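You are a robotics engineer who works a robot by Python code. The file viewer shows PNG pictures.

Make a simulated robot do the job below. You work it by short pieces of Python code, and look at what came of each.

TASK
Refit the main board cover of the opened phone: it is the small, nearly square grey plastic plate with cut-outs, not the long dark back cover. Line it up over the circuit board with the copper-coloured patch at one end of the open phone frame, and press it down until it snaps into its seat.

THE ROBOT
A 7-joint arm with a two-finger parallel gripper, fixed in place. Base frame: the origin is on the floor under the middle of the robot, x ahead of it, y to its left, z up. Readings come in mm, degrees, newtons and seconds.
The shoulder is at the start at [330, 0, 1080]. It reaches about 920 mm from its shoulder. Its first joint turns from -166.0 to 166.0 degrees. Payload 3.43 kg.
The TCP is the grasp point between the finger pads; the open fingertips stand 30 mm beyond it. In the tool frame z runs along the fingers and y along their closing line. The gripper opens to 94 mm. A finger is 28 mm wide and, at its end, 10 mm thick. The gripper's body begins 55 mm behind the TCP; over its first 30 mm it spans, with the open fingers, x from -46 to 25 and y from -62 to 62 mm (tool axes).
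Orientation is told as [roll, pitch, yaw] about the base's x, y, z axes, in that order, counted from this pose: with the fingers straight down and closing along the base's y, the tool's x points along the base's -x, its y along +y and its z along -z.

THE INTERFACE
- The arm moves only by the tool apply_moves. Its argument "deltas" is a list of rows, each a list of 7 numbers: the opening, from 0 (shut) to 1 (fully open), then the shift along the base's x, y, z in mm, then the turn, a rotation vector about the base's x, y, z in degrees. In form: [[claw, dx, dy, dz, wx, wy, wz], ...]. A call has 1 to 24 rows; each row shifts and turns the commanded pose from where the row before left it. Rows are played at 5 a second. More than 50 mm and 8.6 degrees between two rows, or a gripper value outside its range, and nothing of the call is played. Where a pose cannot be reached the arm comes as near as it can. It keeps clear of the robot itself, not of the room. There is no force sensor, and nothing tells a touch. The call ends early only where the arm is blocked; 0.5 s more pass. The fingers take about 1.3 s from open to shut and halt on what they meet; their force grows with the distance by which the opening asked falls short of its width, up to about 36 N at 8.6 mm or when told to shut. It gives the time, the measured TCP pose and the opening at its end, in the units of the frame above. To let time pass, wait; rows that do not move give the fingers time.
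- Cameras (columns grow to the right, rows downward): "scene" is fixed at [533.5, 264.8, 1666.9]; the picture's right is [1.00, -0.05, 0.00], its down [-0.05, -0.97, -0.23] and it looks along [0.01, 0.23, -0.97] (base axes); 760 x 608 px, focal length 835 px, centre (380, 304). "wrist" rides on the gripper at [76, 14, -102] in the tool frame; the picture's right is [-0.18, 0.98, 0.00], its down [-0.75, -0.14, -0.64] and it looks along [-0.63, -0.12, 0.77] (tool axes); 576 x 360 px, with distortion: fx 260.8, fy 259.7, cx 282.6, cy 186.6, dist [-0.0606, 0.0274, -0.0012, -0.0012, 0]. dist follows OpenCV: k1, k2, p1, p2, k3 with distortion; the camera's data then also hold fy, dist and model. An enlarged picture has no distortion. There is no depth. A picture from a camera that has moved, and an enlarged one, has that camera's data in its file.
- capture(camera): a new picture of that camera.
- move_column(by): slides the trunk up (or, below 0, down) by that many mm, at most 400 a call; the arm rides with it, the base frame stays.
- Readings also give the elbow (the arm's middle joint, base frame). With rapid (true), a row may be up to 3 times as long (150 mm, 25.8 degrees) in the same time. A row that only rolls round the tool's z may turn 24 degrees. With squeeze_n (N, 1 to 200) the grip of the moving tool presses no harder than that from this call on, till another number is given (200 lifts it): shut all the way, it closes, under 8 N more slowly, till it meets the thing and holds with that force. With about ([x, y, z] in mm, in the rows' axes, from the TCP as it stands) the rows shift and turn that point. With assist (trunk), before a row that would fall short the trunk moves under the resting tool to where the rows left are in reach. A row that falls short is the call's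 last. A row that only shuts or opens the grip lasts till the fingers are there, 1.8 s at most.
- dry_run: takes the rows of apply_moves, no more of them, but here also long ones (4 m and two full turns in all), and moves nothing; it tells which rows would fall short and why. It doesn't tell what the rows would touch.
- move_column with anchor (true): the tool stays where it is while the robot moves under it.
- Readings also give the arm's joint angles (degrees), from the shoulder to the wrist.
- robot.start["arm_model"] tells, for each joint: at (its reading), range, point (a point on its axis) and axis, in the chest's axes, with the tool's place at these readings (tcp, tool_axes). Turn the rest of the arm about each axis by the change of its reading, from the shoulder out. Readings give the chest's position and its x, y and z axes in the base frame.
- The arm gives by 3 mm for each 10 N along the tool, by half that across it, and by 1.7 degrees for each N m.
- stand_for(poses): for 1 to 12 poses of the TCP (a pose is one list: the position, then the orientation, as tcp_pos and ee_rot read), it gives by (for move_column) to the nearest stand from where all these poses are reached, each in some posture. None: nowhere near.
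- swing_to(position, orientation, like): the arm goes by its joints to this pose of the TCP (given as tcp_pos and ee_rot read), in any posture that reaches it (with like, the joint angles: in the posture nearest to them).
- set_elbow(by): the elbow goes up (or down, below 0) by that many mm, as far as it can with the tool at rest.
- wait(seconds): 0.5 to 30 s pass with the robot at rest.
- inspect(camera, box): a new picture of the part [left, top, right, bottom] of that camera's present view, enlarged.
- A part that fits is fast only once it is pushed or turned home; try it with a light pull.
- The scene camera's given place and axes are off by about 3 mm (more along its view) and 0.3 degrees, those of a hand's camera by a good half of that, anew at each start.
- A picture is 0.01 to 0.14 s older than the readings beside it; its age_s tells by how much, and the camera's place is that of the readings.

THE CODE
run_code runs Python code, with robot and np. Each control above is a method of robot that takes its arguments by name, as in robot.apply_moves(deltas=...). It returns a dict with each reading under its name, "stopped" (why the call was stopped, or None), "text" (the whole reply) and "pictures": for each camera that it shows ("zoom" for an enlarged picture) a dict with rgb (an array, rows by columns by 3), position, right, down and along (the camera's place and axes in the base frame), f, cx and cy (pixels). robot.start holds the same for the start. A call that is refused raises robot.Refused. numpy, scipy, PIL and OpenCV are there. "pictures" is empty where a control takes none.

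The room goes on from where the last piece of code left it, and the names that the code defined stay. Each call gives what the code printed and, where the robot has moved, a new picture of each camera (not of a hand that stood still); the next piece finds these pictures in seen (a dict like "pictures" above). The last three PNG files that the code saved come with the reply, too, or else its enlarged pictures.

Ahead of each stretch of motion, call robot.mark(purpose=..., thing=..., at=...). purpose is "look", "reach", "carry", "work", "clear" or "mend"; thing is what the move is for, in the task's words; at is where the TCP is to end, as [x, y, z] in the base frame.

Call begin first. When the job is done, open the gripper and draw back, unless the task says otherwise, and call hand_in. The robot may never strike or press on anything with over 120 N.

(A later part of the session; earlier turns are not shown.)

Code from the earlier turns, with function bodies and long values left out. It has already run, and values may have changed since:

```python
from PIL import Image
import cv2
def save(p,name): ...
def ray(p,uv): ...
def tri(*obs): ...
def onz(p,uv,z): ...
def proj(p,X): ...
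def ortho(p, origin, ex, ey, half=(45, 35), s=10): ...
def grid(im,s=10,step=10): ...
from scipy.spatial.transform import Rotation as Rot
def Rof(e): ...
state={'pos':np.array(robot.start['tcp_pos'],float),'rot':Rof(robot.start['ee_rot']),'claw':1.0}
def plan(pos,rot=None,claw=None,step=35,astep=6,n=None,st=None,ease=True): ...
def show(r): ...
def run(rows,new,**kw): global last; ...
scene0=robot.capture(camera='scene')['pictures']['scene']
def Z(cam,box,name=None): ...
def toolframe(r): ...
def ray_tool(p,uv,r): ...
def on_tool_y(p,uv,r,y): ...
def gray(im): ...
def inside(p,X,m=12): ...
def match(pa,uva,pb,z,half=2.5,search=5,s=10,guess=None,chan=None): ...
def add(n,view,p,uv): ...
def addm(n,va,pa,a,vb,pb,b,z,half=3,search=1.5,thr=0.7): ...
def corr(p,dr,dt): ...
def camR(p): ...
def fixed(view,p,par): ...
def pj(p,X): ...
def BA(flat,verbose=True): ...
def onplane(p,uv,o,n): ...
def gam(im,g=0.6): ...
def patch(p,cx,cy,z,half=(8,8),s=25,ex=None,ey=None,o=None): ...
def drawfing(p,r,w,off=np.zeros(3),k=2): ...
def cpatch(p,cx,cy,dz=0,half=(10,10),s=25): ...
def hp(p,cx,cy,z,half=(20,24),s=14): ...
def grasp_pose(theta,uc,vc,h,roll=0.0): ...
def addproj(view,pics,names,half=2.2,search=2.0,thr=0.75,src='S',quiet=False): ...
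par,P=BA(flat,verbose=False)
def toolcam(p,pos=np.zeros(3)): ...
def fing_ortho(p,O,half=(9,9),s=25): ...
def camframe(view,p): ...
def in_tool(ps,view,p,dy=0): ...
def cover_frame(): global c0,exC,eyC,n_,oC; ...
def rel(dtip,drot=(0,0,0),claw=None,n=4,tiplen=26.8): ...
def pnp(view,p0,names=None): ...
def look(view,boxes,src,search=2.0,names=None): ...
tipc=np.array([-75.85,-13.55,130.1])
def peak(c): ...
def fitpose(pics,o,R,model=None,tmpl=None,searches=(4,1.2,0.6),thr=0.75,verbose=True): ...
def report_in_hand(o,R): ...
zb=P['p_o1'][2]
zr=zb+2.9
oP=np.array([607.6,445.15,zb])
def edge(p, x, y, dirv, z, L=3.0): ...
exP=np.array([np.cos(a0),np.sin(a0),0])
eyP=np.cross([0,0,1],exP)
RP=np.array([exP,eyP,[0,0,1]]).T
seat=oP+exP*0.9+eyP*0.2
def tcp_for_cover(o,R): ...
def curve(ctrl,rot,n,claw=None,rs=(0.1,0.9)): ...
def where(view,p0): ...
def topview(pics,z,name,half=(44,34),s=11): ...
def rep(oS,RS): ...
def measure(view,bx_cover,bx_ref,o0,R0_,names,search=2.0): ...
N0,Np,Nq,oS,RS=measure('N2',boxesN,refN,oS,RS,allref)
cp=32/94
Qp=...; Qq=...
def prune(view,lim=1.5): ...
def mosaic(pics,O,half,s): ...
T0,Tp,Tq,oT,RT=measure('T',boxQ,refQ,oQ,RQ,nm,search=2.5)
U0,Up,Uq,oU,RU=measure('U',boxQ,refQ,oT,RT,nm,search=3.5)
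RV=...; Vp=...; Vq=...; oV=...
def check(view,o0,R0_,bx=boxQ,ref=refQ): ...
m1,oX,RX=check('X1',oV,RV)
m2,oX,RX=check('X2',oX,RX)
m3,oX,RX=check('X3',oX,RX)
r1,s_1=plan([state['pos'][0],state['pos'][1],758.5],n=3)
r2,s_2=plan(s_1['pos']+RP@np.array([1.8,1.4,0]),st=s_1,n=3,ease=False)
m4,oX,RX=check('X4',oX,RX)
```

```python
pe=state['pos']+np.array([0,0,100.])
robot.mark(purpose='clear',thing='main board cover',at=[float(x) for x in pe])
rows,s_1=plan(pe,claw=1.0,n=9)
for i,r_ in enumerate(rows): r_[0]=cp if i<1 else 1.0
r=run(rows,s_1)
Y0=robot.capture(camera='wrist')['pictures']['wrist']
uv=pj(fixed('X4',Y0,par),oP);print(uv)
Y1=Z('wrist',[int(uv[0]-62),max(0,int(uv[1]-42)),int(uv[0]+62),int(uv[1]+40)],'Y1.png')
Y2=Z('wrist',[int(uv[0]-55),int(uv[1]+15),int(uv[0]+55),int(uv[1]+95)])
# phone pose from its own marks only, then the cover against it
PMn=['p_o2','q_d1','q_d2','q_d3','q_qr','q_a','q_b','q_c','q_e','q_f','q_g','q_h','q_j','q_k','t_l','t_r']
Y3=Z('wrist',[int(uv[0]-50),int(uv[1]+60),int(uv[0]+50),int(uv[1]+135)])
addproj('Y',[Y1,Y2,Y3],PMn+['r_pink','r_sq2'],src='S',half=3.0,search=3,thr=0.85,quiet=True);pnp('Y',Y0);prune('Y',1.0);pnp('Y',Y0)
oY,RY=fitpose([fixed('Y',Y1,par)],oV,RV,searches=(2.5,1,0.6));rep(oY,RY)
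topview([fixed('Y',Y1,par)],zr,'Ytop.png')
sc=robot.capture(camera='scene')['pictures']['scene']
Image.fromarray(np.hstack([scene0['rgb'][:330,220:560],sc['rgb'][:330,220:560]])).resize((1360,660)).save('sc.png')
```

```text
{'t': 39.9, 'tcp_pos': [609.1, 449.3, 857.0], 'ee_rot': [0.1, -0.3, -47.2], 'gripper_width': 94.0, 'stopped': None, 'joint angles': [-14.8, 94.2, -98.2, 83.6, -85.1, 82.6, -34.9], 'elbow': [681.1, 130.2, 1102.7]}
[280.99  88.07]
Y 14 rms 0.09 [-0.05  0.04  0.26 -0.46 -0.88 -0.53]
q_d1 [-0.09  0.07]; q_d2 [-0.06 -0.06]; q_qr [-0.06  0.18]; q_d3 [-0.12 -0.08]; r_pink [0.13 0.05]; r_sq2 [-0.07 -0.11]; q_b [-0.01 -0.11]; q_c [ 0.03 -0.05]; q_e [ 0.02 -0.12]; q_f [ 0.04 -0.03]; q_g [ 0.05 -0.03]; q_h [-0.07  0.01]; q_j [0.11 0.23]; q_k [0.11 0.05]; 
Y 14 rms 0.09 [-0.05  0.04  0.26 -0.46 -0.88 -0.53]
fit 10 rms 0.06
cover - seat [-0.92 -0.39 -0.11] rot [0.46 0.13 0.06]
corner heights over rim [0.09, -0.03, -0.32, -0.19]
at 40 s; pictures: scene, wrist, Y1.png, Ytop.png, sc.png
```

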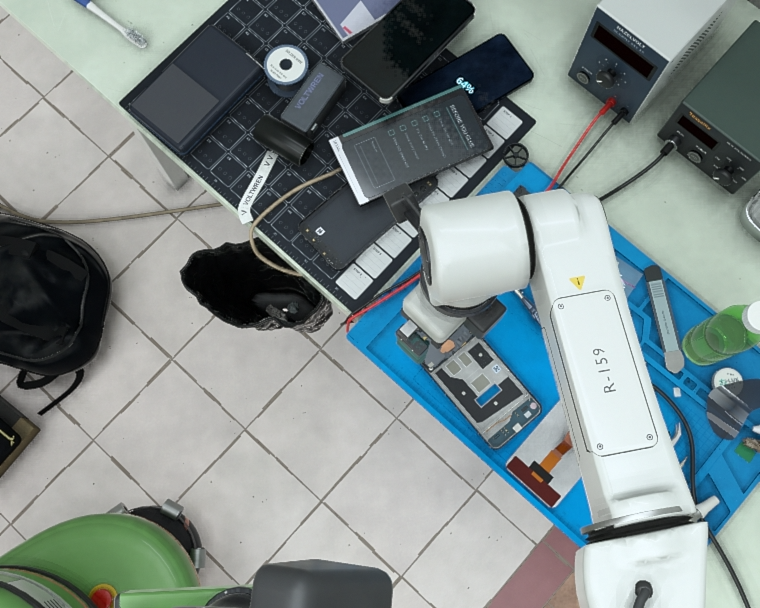

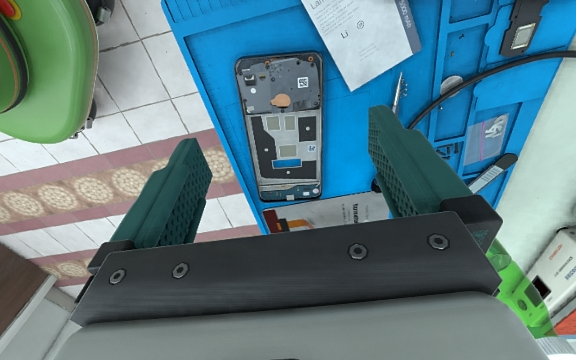

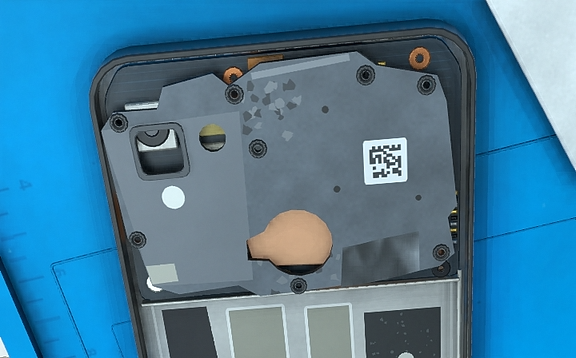

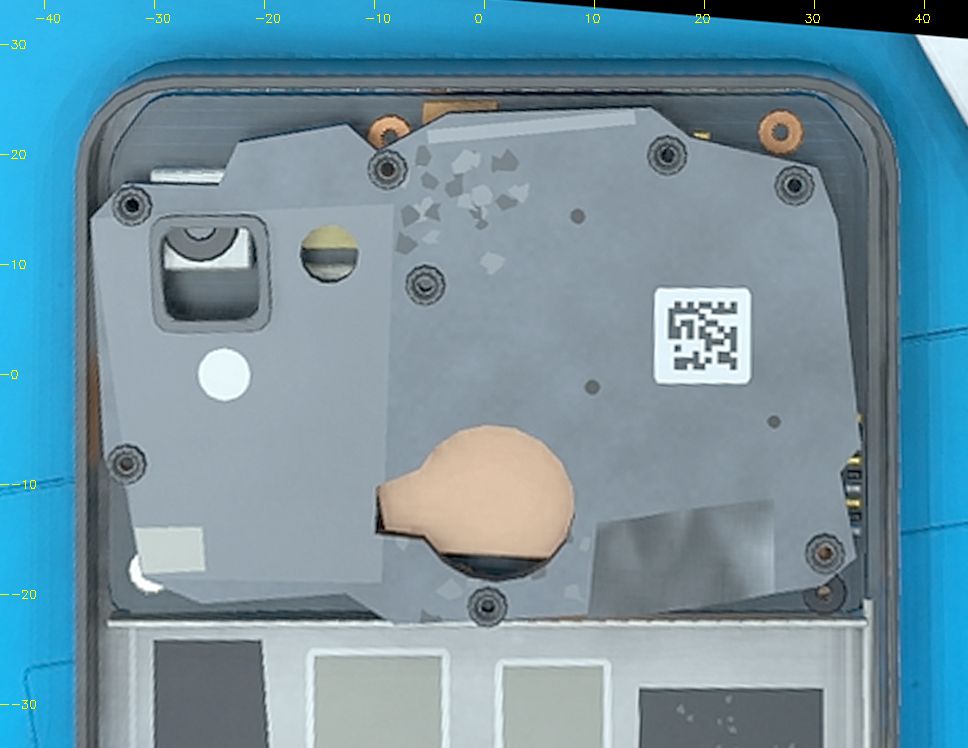

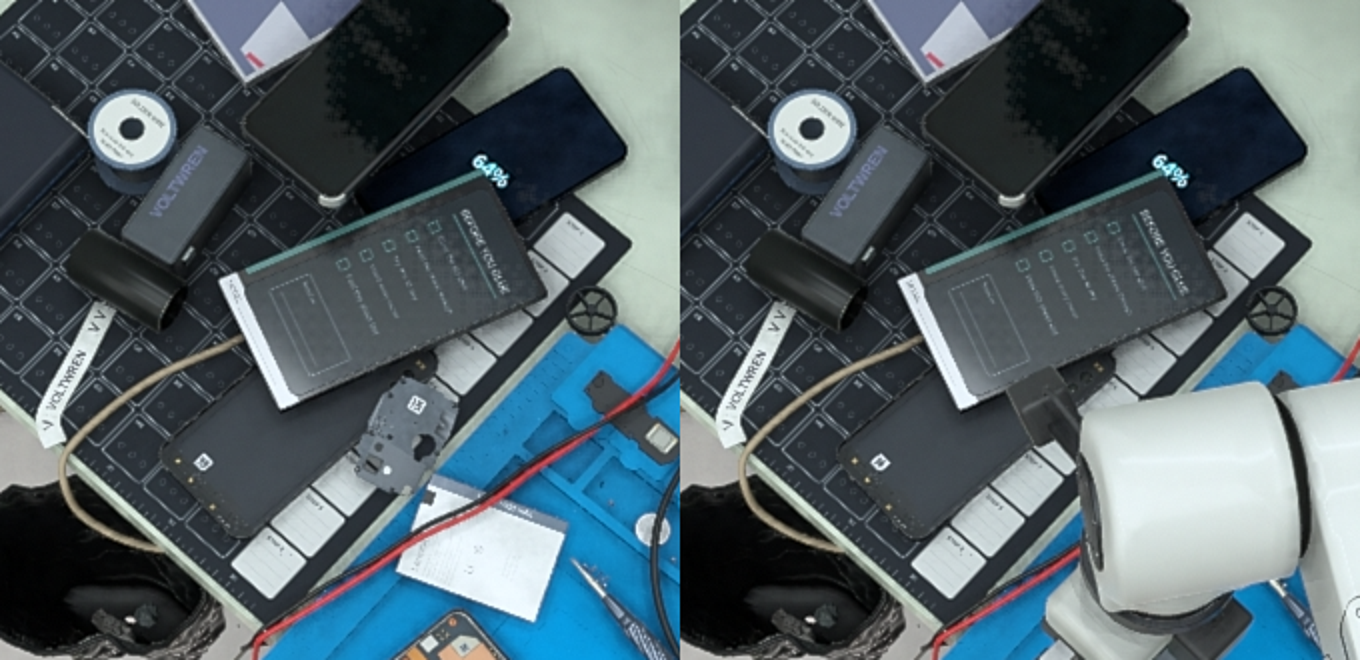

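```python
import os,glob,json
fs=sorted(glob.glob('/workdir/runs/start0/*_zoom.png'));print(len(fs),fs[-40:])
im=Image.open(fs[-1]);print(im.info)
# phone model from view V, marks all round the seat
Vc=[fixed('V',p,par) for p in Vp+Vq[:1]]
PMm={};PT={}
feat={'tl':(-34.5,24.3,zr,3),'tr':(34.8,24.3,zr,3),'o2':(27.1,21.2,zb,2.4),'bl':(-30,24,zb,1.8),'fx':(1,24.2,zb+0.5,1.2)}
for n,(x,y,z,h) in feat.items():
    X=oP+exP*x+eyP*y;X[2]=z;PMm[n]=(RP.T@(X-oP),h)
for n in ('q_d1','q_b','q_c','q_e','q_f','q_g','q_j','q_k'): PMm[n]=(RP.T@(P[n]-oP),3)
PMod={}
for n,(x,h) in PMm.items():
    Xw=oP+RP@x
    for p in Vc:
        if inside(p,Xw,22): PT[n]=(h,cv2.GaussianBlur(gray(ortho(p,Xw,exP,eyP,(h,h),15)),(0,0),1.3));PMod[n]=x
print(list(PT))
def both(view,pics):
    pc=[fixed(view,p,par) for p in pics]
    op,Rp=fitpose(pc,oP,RP,PMod,PT,searches=(1.5,0.8,0.6),thr=0.85)
    oc,Rc=fitpose(pc,seat,RP,searches=(2.5,1,0.6))
    print(view,'cover in phone',Rp.T@(oc-op)-RP.T@(seat-oP),Rot.from_matrix(Rp.T@Rc).as_rotvec(degrees=True),'phone',RP.T@(op-oP),Rot.from_matrix(RP.T@Rp).as_rotvec(degrees=True))
for v_,pics in (('N2',Np+Nq[:1]),('Q',Qp+Qq[:1]),('T',Tp+Tq[:1]),('U',Up+Uq[:1]),('V',Vp+Vq[:1]),('Y',[Y1,Y2])): both(v_,pics)
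```

```text
0 []
Traceback (most recent call last):
  File "code49", line 4, in <module>
    im=Image.open(fs[-1]);print(im.info)
                  ~~^^^^
IndexError: list index out of range
at 40 s; pictures: none, as the robot has not moved
```

```python
Vc=[fixed('V',p,par) for p in Vp+Vq[:1]]
PMm={};PT={}
feat={'tl':(-34.5,24.3,zr,3),'tr':(34.8,24.3,zr,3),'o2':(27.1,21.2,zb,2.0),'bl':(-30,24,zb,1.8)}
for n,(x,y,z,h) in feat.items():
    X=oP+exP*x+eyP*y;X[2]=z;PMm[n]=(RP.T@(X-oP),h)
for n in ('q_d1','q_b','q_c','q_e','q_f','q_g','q_j','q_k'): PMm[n]=(RP.T@(P[n]-oP),3)
PMod={}
for n,(x,h) in PMm.items():
    Xw=oP+RP@x
    for p in Vc:
        if inside(p,Xw,22): PT[n]=(h,cv2.GaussianBlur(gray(ortho(p,Xw,exP,eyP,(h,h),15)),(0,0),1.3));PMod[n]=x
print(list(PT))
def both(view,pics):
    pc=[fixed(view,p,par) for p in pics]
    op,Rp=fitpose(pc,oP,RP,PMod,PT,searches=(1.5,0.8,0.6),thr=0.85)
    oc,Rc=fitpose(pc,seat,RP,searches=(2.5,1,0.6))
    print(view,'cover in phone',Rp.T@(oc-op)-RP.T@(seat-oP),Rot.from_matrix(Rp.T@Rc).as_rotvec(degrees=True),'phone',RP.T@(op-oP),Rot.from_matrix(RP.T@Rp).as_rotvec(degrees=True))
for v_,pics in (('N2',Np+Nq[:1]),('Q',Qp+Qq[:1]),('T',Tp+Tq[:1]),('U',Up+Uq[:1]),('V',Vp+Vq[:1]),('Y',[Y1,Y2])): both(v_,pics)
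Ya=Z('wrist',[232,50,292,95]);Yb=Z('wrist',[275,45,335,90]);Yc=Z('wrist',[235,85,295,125]);Yd=Z('wrist',[275,80,335,120])
both('Y',[Ya,Yb,Yc,Yd,Y2])
SY=Z('scene',[405,305,505,385],'SY.png')
Yp=[fixed('Y',p,par) for p in (Ya,Yb,Yc,Yd)]
top=np.hstack([patch(Yp[0],-31,18,zr,(9,10),30),patch(Yp[1],31,18,zr,(9,10),30)]);bot=np.hstack([patch(Yp[2],-31,-15,zr,(9,10),30),patch(Yp[3],31,-15,zr,(9,10),30)])
Image.fromarray(np.vstack([top,bot])).save('corners.png')
```

```text
['tl', 'o2', 'q_d1', 'q_b', 'q_c', 'q_e', 'q_f', 'q_g', 'q_j', 'q_k']
fit 9 rms 0.09
fit 19 rms 0.1
N2 cover in phone [0.59 1.01 0.2 ] [ 0.56  0.05 -0.04] phone [-0.03 -0.17 -0.28] [-0.11  0.01  0.  ]
fit 8 rms 0.06
fit 15 rms 0.1
Q cover in phone [0.44 0.88 0.17] [ 0.42  0.04 -0.11] phone [-0.05 -0.13 -0.29] [-0.16 -0.08  0.02]
fit 8 rms 0.05
fit 15 rms 0.1
T cover in phone [0.45 0.9  0.14] [ 0.4   0.03 -0.13] phone [-0.02 -0.09 -0.26] [-0.18 -0.05 -0.  ]
fit 10 rms 0.27
fit 16 rms 0.09
U cover in phone [-0.49  0.13  0.19] [ 0.42 -0.1  -0.06] phone [0.01 0.   0.01] [-0.02  0.04 -0.02]
fit 10 rms 0.04
fit 16 rms 0.09
V cover in phone [-0.79 -0.13  0.2 ] [ 0.42  0.04 -0.09] phone [-0.01 -0.    0.01] [ 0.02 -0.    0.01]
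fit 10 rms 0.15
fit 10 rms 0.06
Y cover in phone [-0.74 -0.11  0.19] [ 0.29  0.01 -0.13] phone [-0.19 -0.27 -0.3 ] [0.17 0.12 0.18]
fit 10 rms 0.16
fit 14 rms 0.19
Y cover in phone [-0.78 -0.13  0.42] [-0.07 -0.36 -0.07] phone [-0.15 -0.31 -0.5 ] [0.05 0.33 0.15]
at 40 s; pictures: SY.png, corners.png
```

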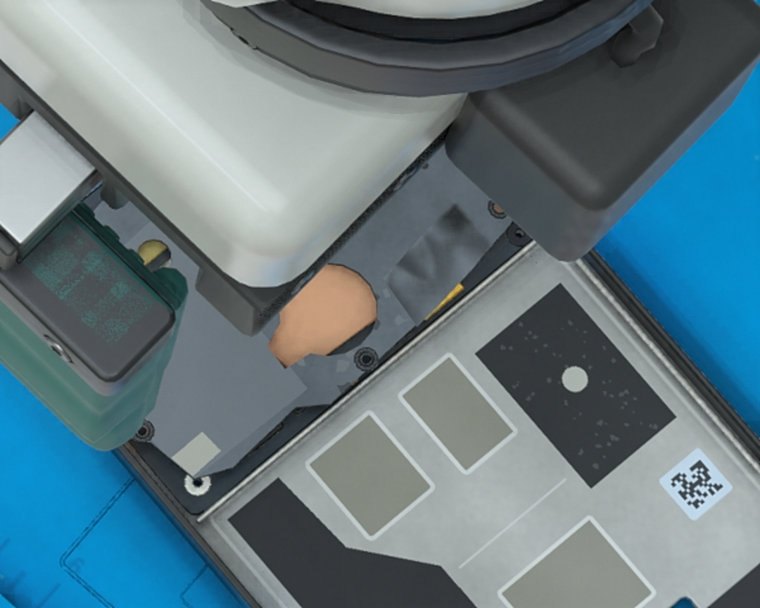

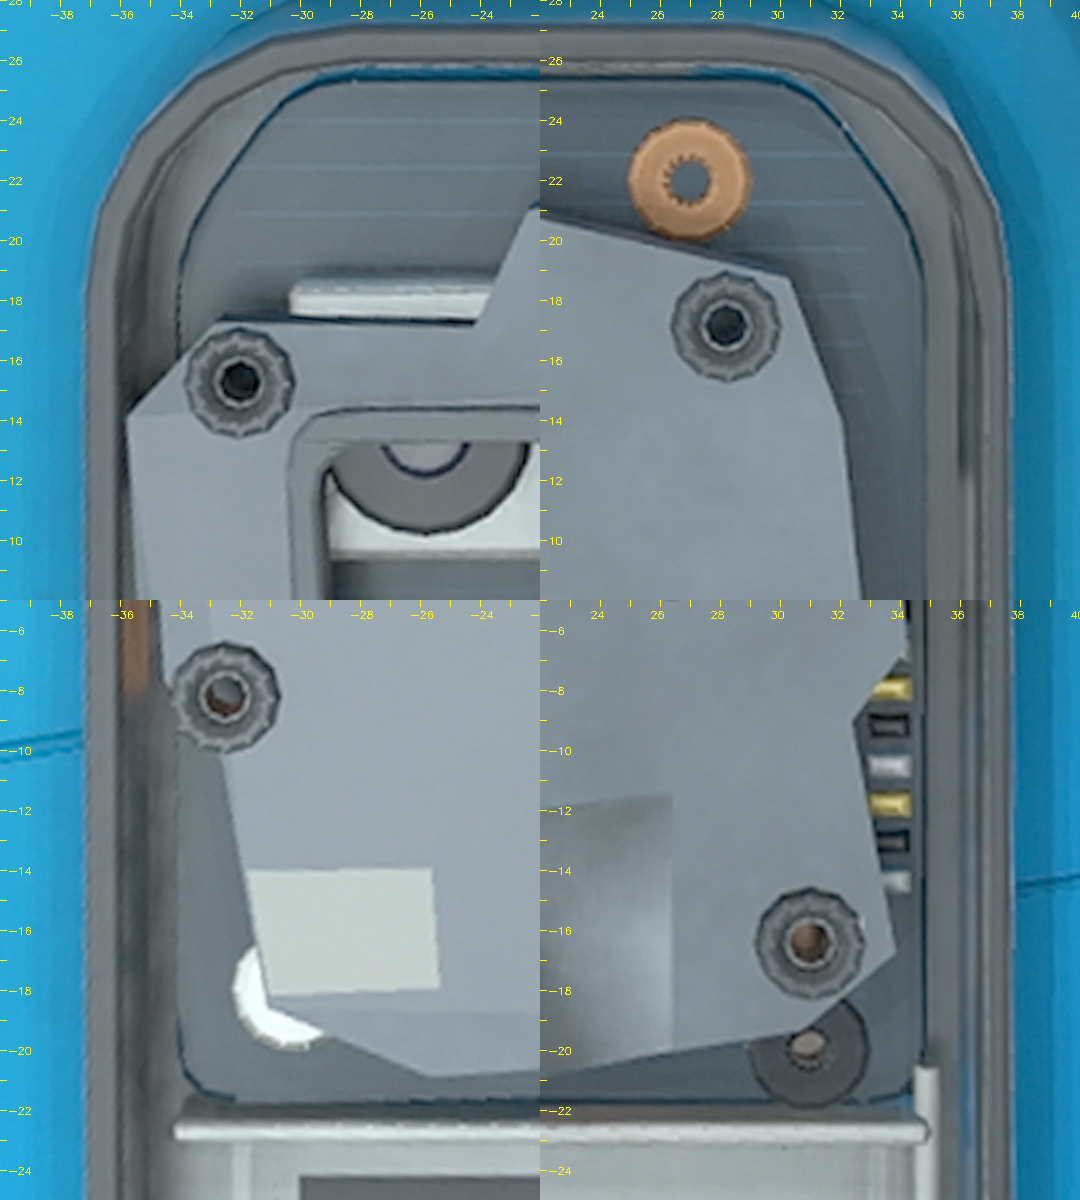

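```python
tg=state['pos']+RP@np.array([0.4-2.5,-41.3-1.2,0]);tg[2]=759.5
robot.mark(purpose='work',thing='main board cover',at=[float(x) for x in tg+RP@np.array([0,4.5,0])])
p0=state['pos']
rows,s_1,ps=curve([p0,p0+(tg-p0)*[0.6,0.6,0.3],tg+[0,0,35],tg],Rot.from_euler('z',-4.3,degrees=True)*state['rot'],11,claw=0.03)
r=run(rows,s_1)
Z0=robot.capture(camera='wrist')['pictures']['wrist']
uv=pj(Z0,oP+np.array([0,0,3]));print(uv)
bxZ=[[int(uv[0]-85),int(uv[1]-50),int(uv[0]+10),int(uv[1]+45)],[int(uv[0]-10),int(uv[1]-60),int(uv[0]+85),int(uv[1]+45)],[235,110,335,175],[215,130,350,235]]
Zp=[Z('wrist',b) for b in bxZ]
Zb=[Z('wrist',[370,0,480,70])]
save(Z('wrist',[185,20,385,170]),'Z1.png');save(Zp[2],'Z2.png');save(Zb[0],'Zb.png')
par['Z']=np.zeros(6)
def both2(view,p0,pics):
    pc=[fixed(view,p,par) for p in pics]
    oc,Rc=fitpose(pc,seat+RP@np.array([-0.8,-0.1,0.2]),RP,searches=(3,1,0.6))
    o_,R_=camframe(view,p0);print('tip rel cover',Rc.T@(o_+R_@tipc-oc),'cover world',RP.T@(oc-seat))
    return oc,Rc,pc
ocZ,RcZ,pcZ=both2('Z',Z0,Zp)
```

```text
{'t': 42.4, 'tcp_pos': [633.1, 413.9, 758.1], 'ee_rot': [0.3, -0.4, -51.7], 'gripper_width': 3.6, 'stopped': None, 'joint angles': [-10.0, 87.4, -104.2, 84.9, -91.6, 75.7, -32.7], 'elbow': [687.8, 100.3, 1045.4]}
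[266.23  73.94]
fit 16 rms 0.09
tip rel cover [  0.64 -40.32  -1.28] cover world [-0.61 -0.54 -0.24]
at 42 s; pictures: scene, wrist, Z1.png, Z2.png, Zb.png
```

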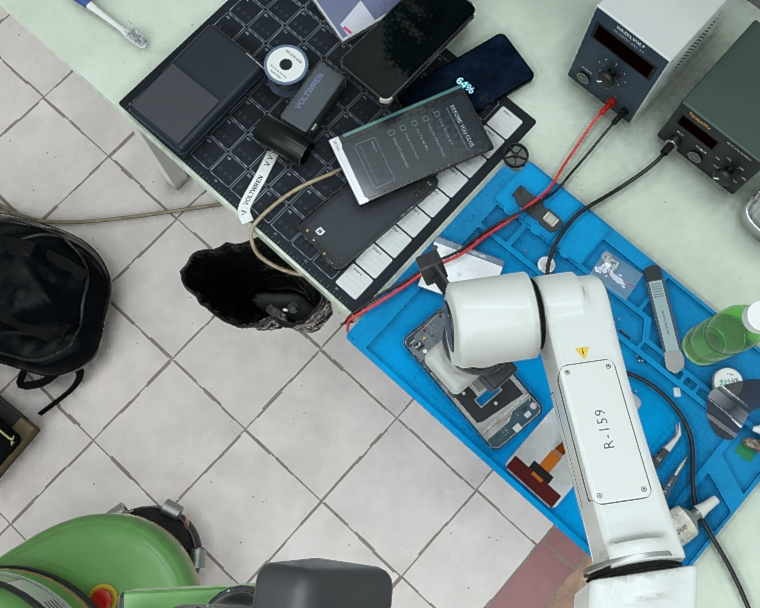

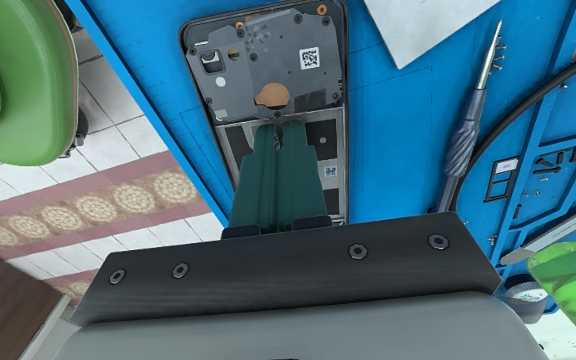

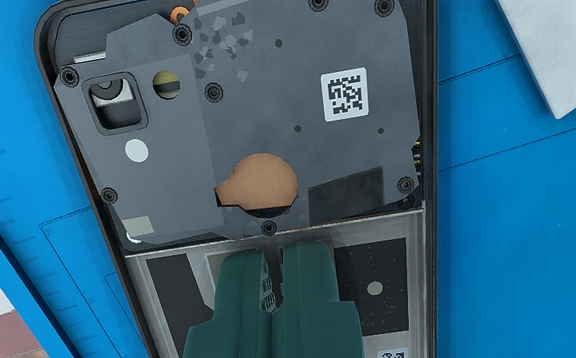

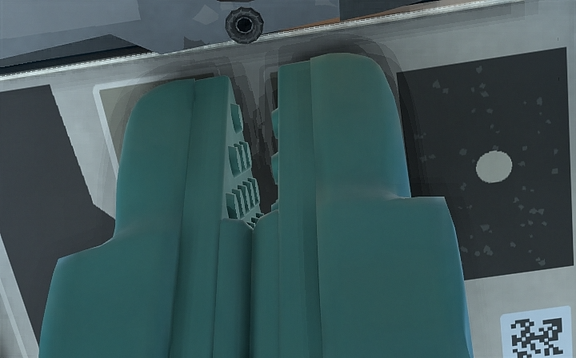

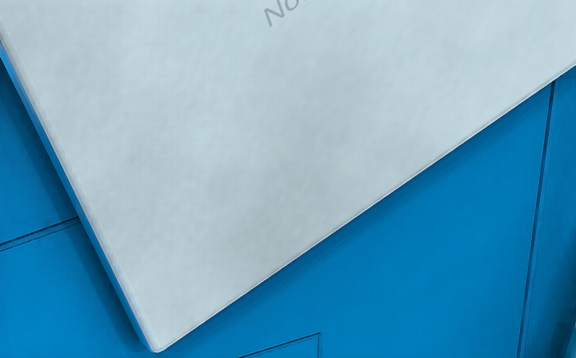

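```python
Sa=Z('scene',[395,300,475,364]);Sb=Z('scene',[470,390,550,454])
Zt=[Z('wrist',[175,0,275,70]),Z('wrist',[265,0,365,70]),Z('wrist',[195,70,285,140]),Z('wrist',[270,65,360,135])]
rows,s_1=plan(state['pos']+RP@np.array([0,5.4,0.35]),n=4,ease=False)
r=run(rows,s_1)
W0=robot.capture(camera='wrist')['pictures']['wrist']
Sa2=Z('scene',[395,300,475,364]);Sb2=Z('scene',[470,390,550,454])
Wt=[Z('wrist',[175,0,275,75]),Z('wrist',[265,0,365,75]),Z('wrist',[195,75,285,145]),Z('wrist',[270,70,360,140])]
par['W2']=np.zeros(6)
ocZ,RcZ,pcZ=both2('Z',Z0,Zt);ocW,RcW,pcW=both2('W2',W0,Wt)
def cmos(pcs,oc,Rc):
    acc=None
    for p in pcs:
        im=ortho(p,oc+Rc@np.array([0,-2,0]),Rc[:,0],Rc[:,1],(42,32),9);m=cv2.erode((im.sum(2)>0).astype(np.uint8),np.ones((5,5)))[...,None]
        im=im*m;acc=im if acc is None else np.where(acc.sum(2,keepdims=True)>0,acc,im)
    return grid(gam(acc,0.6),9)
Image.fromarray(np.hstack([cmos(pcZ,ocZ,RcZ),cmos(pcW,ocW,RcW)])).save('push.png')
for uv in((400,330),(480,240)):
    uv2,sc=match(Sb,uv,Sb2,728,5,4);print('phone bottom end moved',RP.T@(onz(Sb2,uv2,728)-onz(Sb,uv,728)),round(sc,2))
Image.fromarray(np.hstack([Sa['rgb'],Sa2['rgb']])).save('pushS.png')
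```

```text
{'t': 43.5, 'tcp_pos': [627.9, 418.0, 758.5], 'ee_rot': [0.3, -0.4, -51.7], 'gripper_width': 3.6, 'stopped': None, 'joint angles': [-10.7, 87.5, -104.1, 84.6, -91.6, 75.9, -32.3], 'elbow': [686.1, 103.1, 1047.7]}
fit 11 rms 0.06
tip rel cover [  0.66 -40.3   -1.66] cover world [-0.61 -0.55 -0.16]
fit 12 rms 0.19
tip rel cover [  0.31 -36.75  -0.88] cover world [-0.49  2.71  0.7 ]
phone bottom end moved [-0.11  1.5   0.  ] 1.0
phone bottom end moved [-0.12  1.48  0.  ] 0.99
at 44 s; pictures: scene, wrist, push.png, pushS.png
```

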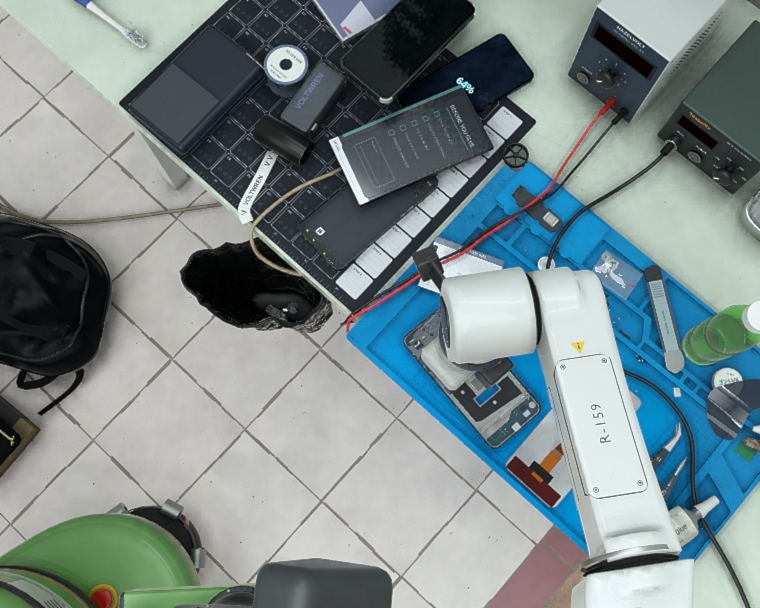

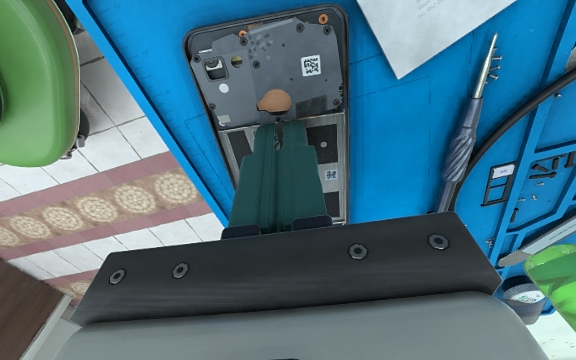

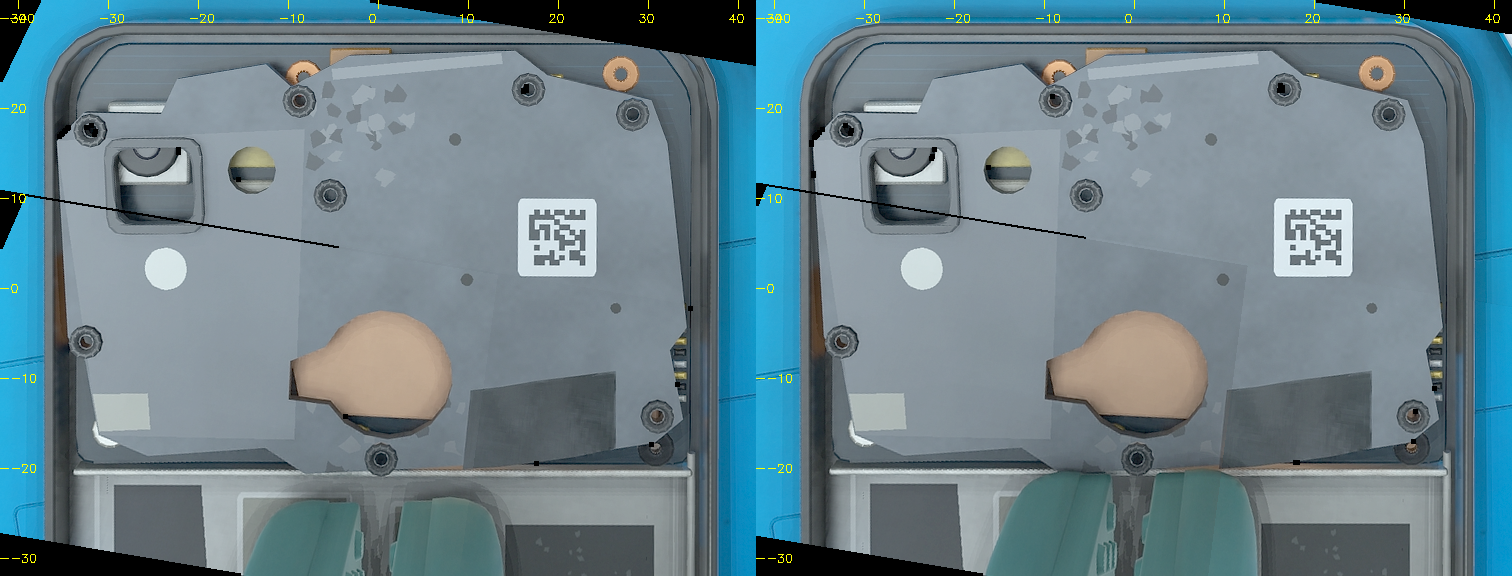

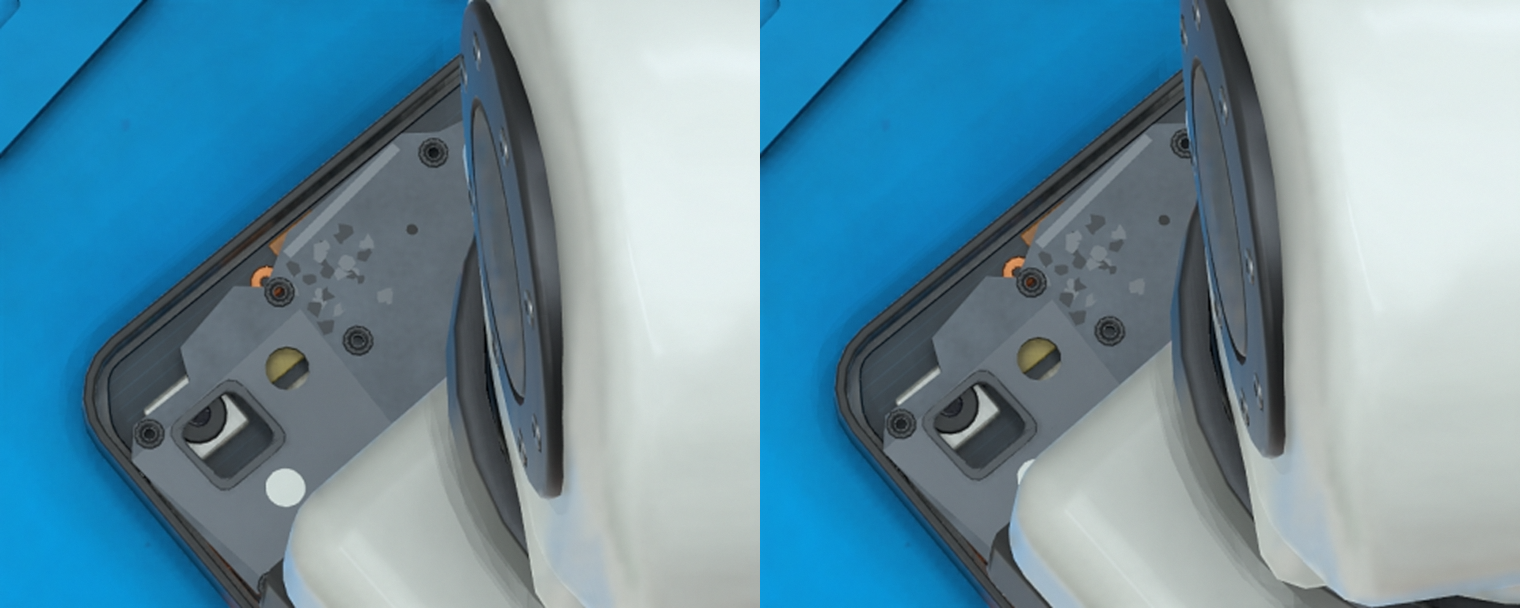

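```python
p0=state['pos'];pe=p0+RP@np.array([0,-4,105.])
robot.mark(purpose='clear',thing='main board cover',at=[float(x) for x in pe])
rows,s_1,ps=curve([p0,p0+RP@np.array([0,-5,8.]),pe-[0,0,40],pe],state['rot'],9,claw=1.0)
for r_ in rows[:2]: r_[0]=0.03
r=run(rows,s_1)
E9=robot.capture(camera='wrist')['pictures']['wrist'];uv=pj(E9,oP);print(uv)
Fz=Z('wrist',[int(uv[0]-65),max(0,int(uv[1]-45)),int(uv[0]+65),int(uv[1]+45)],'final.png')
Fs=Z('scene',[390,295,490,375],'finalS.png')
```

```text
{'t': 45.7, 'tcp_pos': [632.0, 415.8, 865.0], 'ee_rot': [0.3, -0.1, -51.6], 'gripper_width': 93.9, 'stopped': None, 'joint angles': [-8.7, 96.1, -97.4, 87.7, -83.9, 82.8, -32.6], 'elbow': [693.0, 91.7, 1108.5]}
[272.87  36.82]
at 46 s; pictures: scene, wrist, final.png, finalS.png
```

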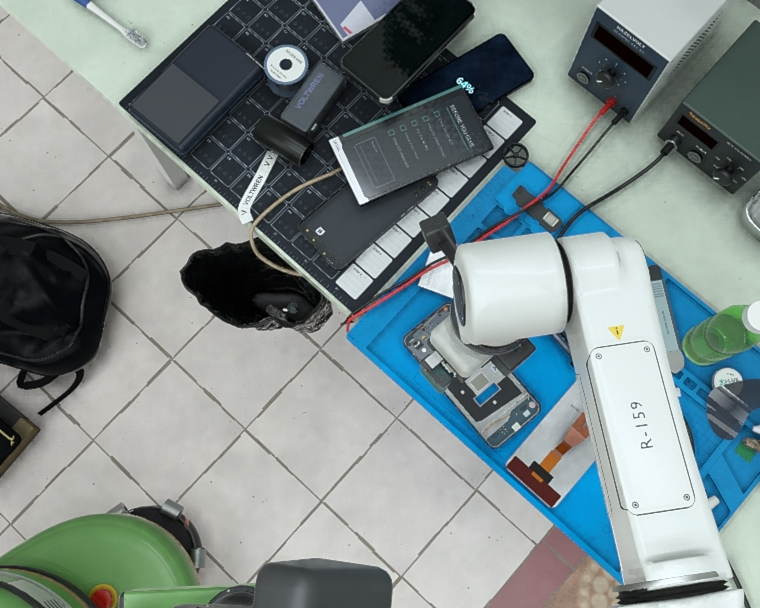

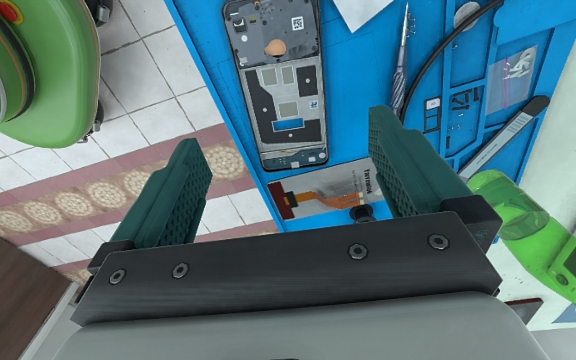

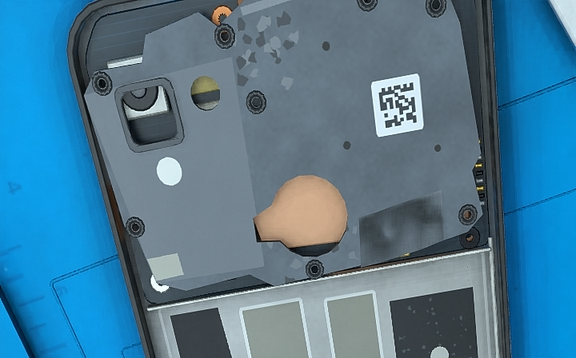

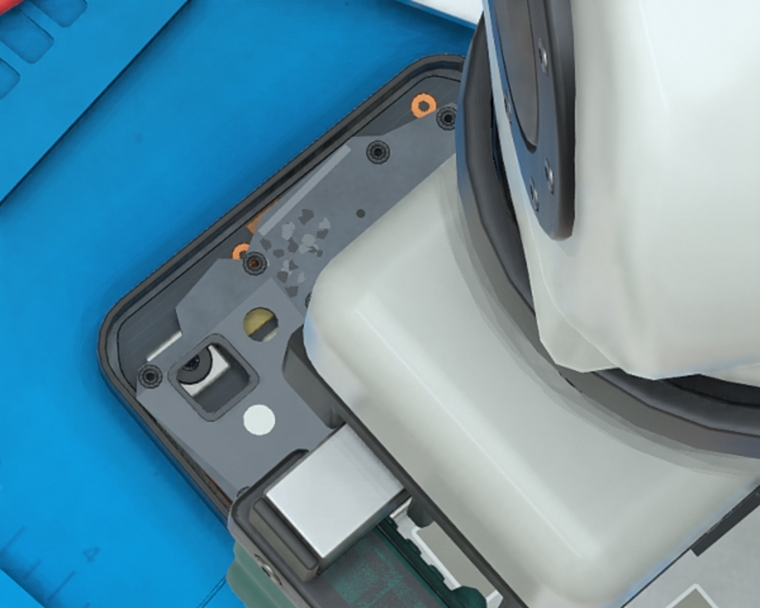

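Request:
hand_in()

```text
Handed in.
```

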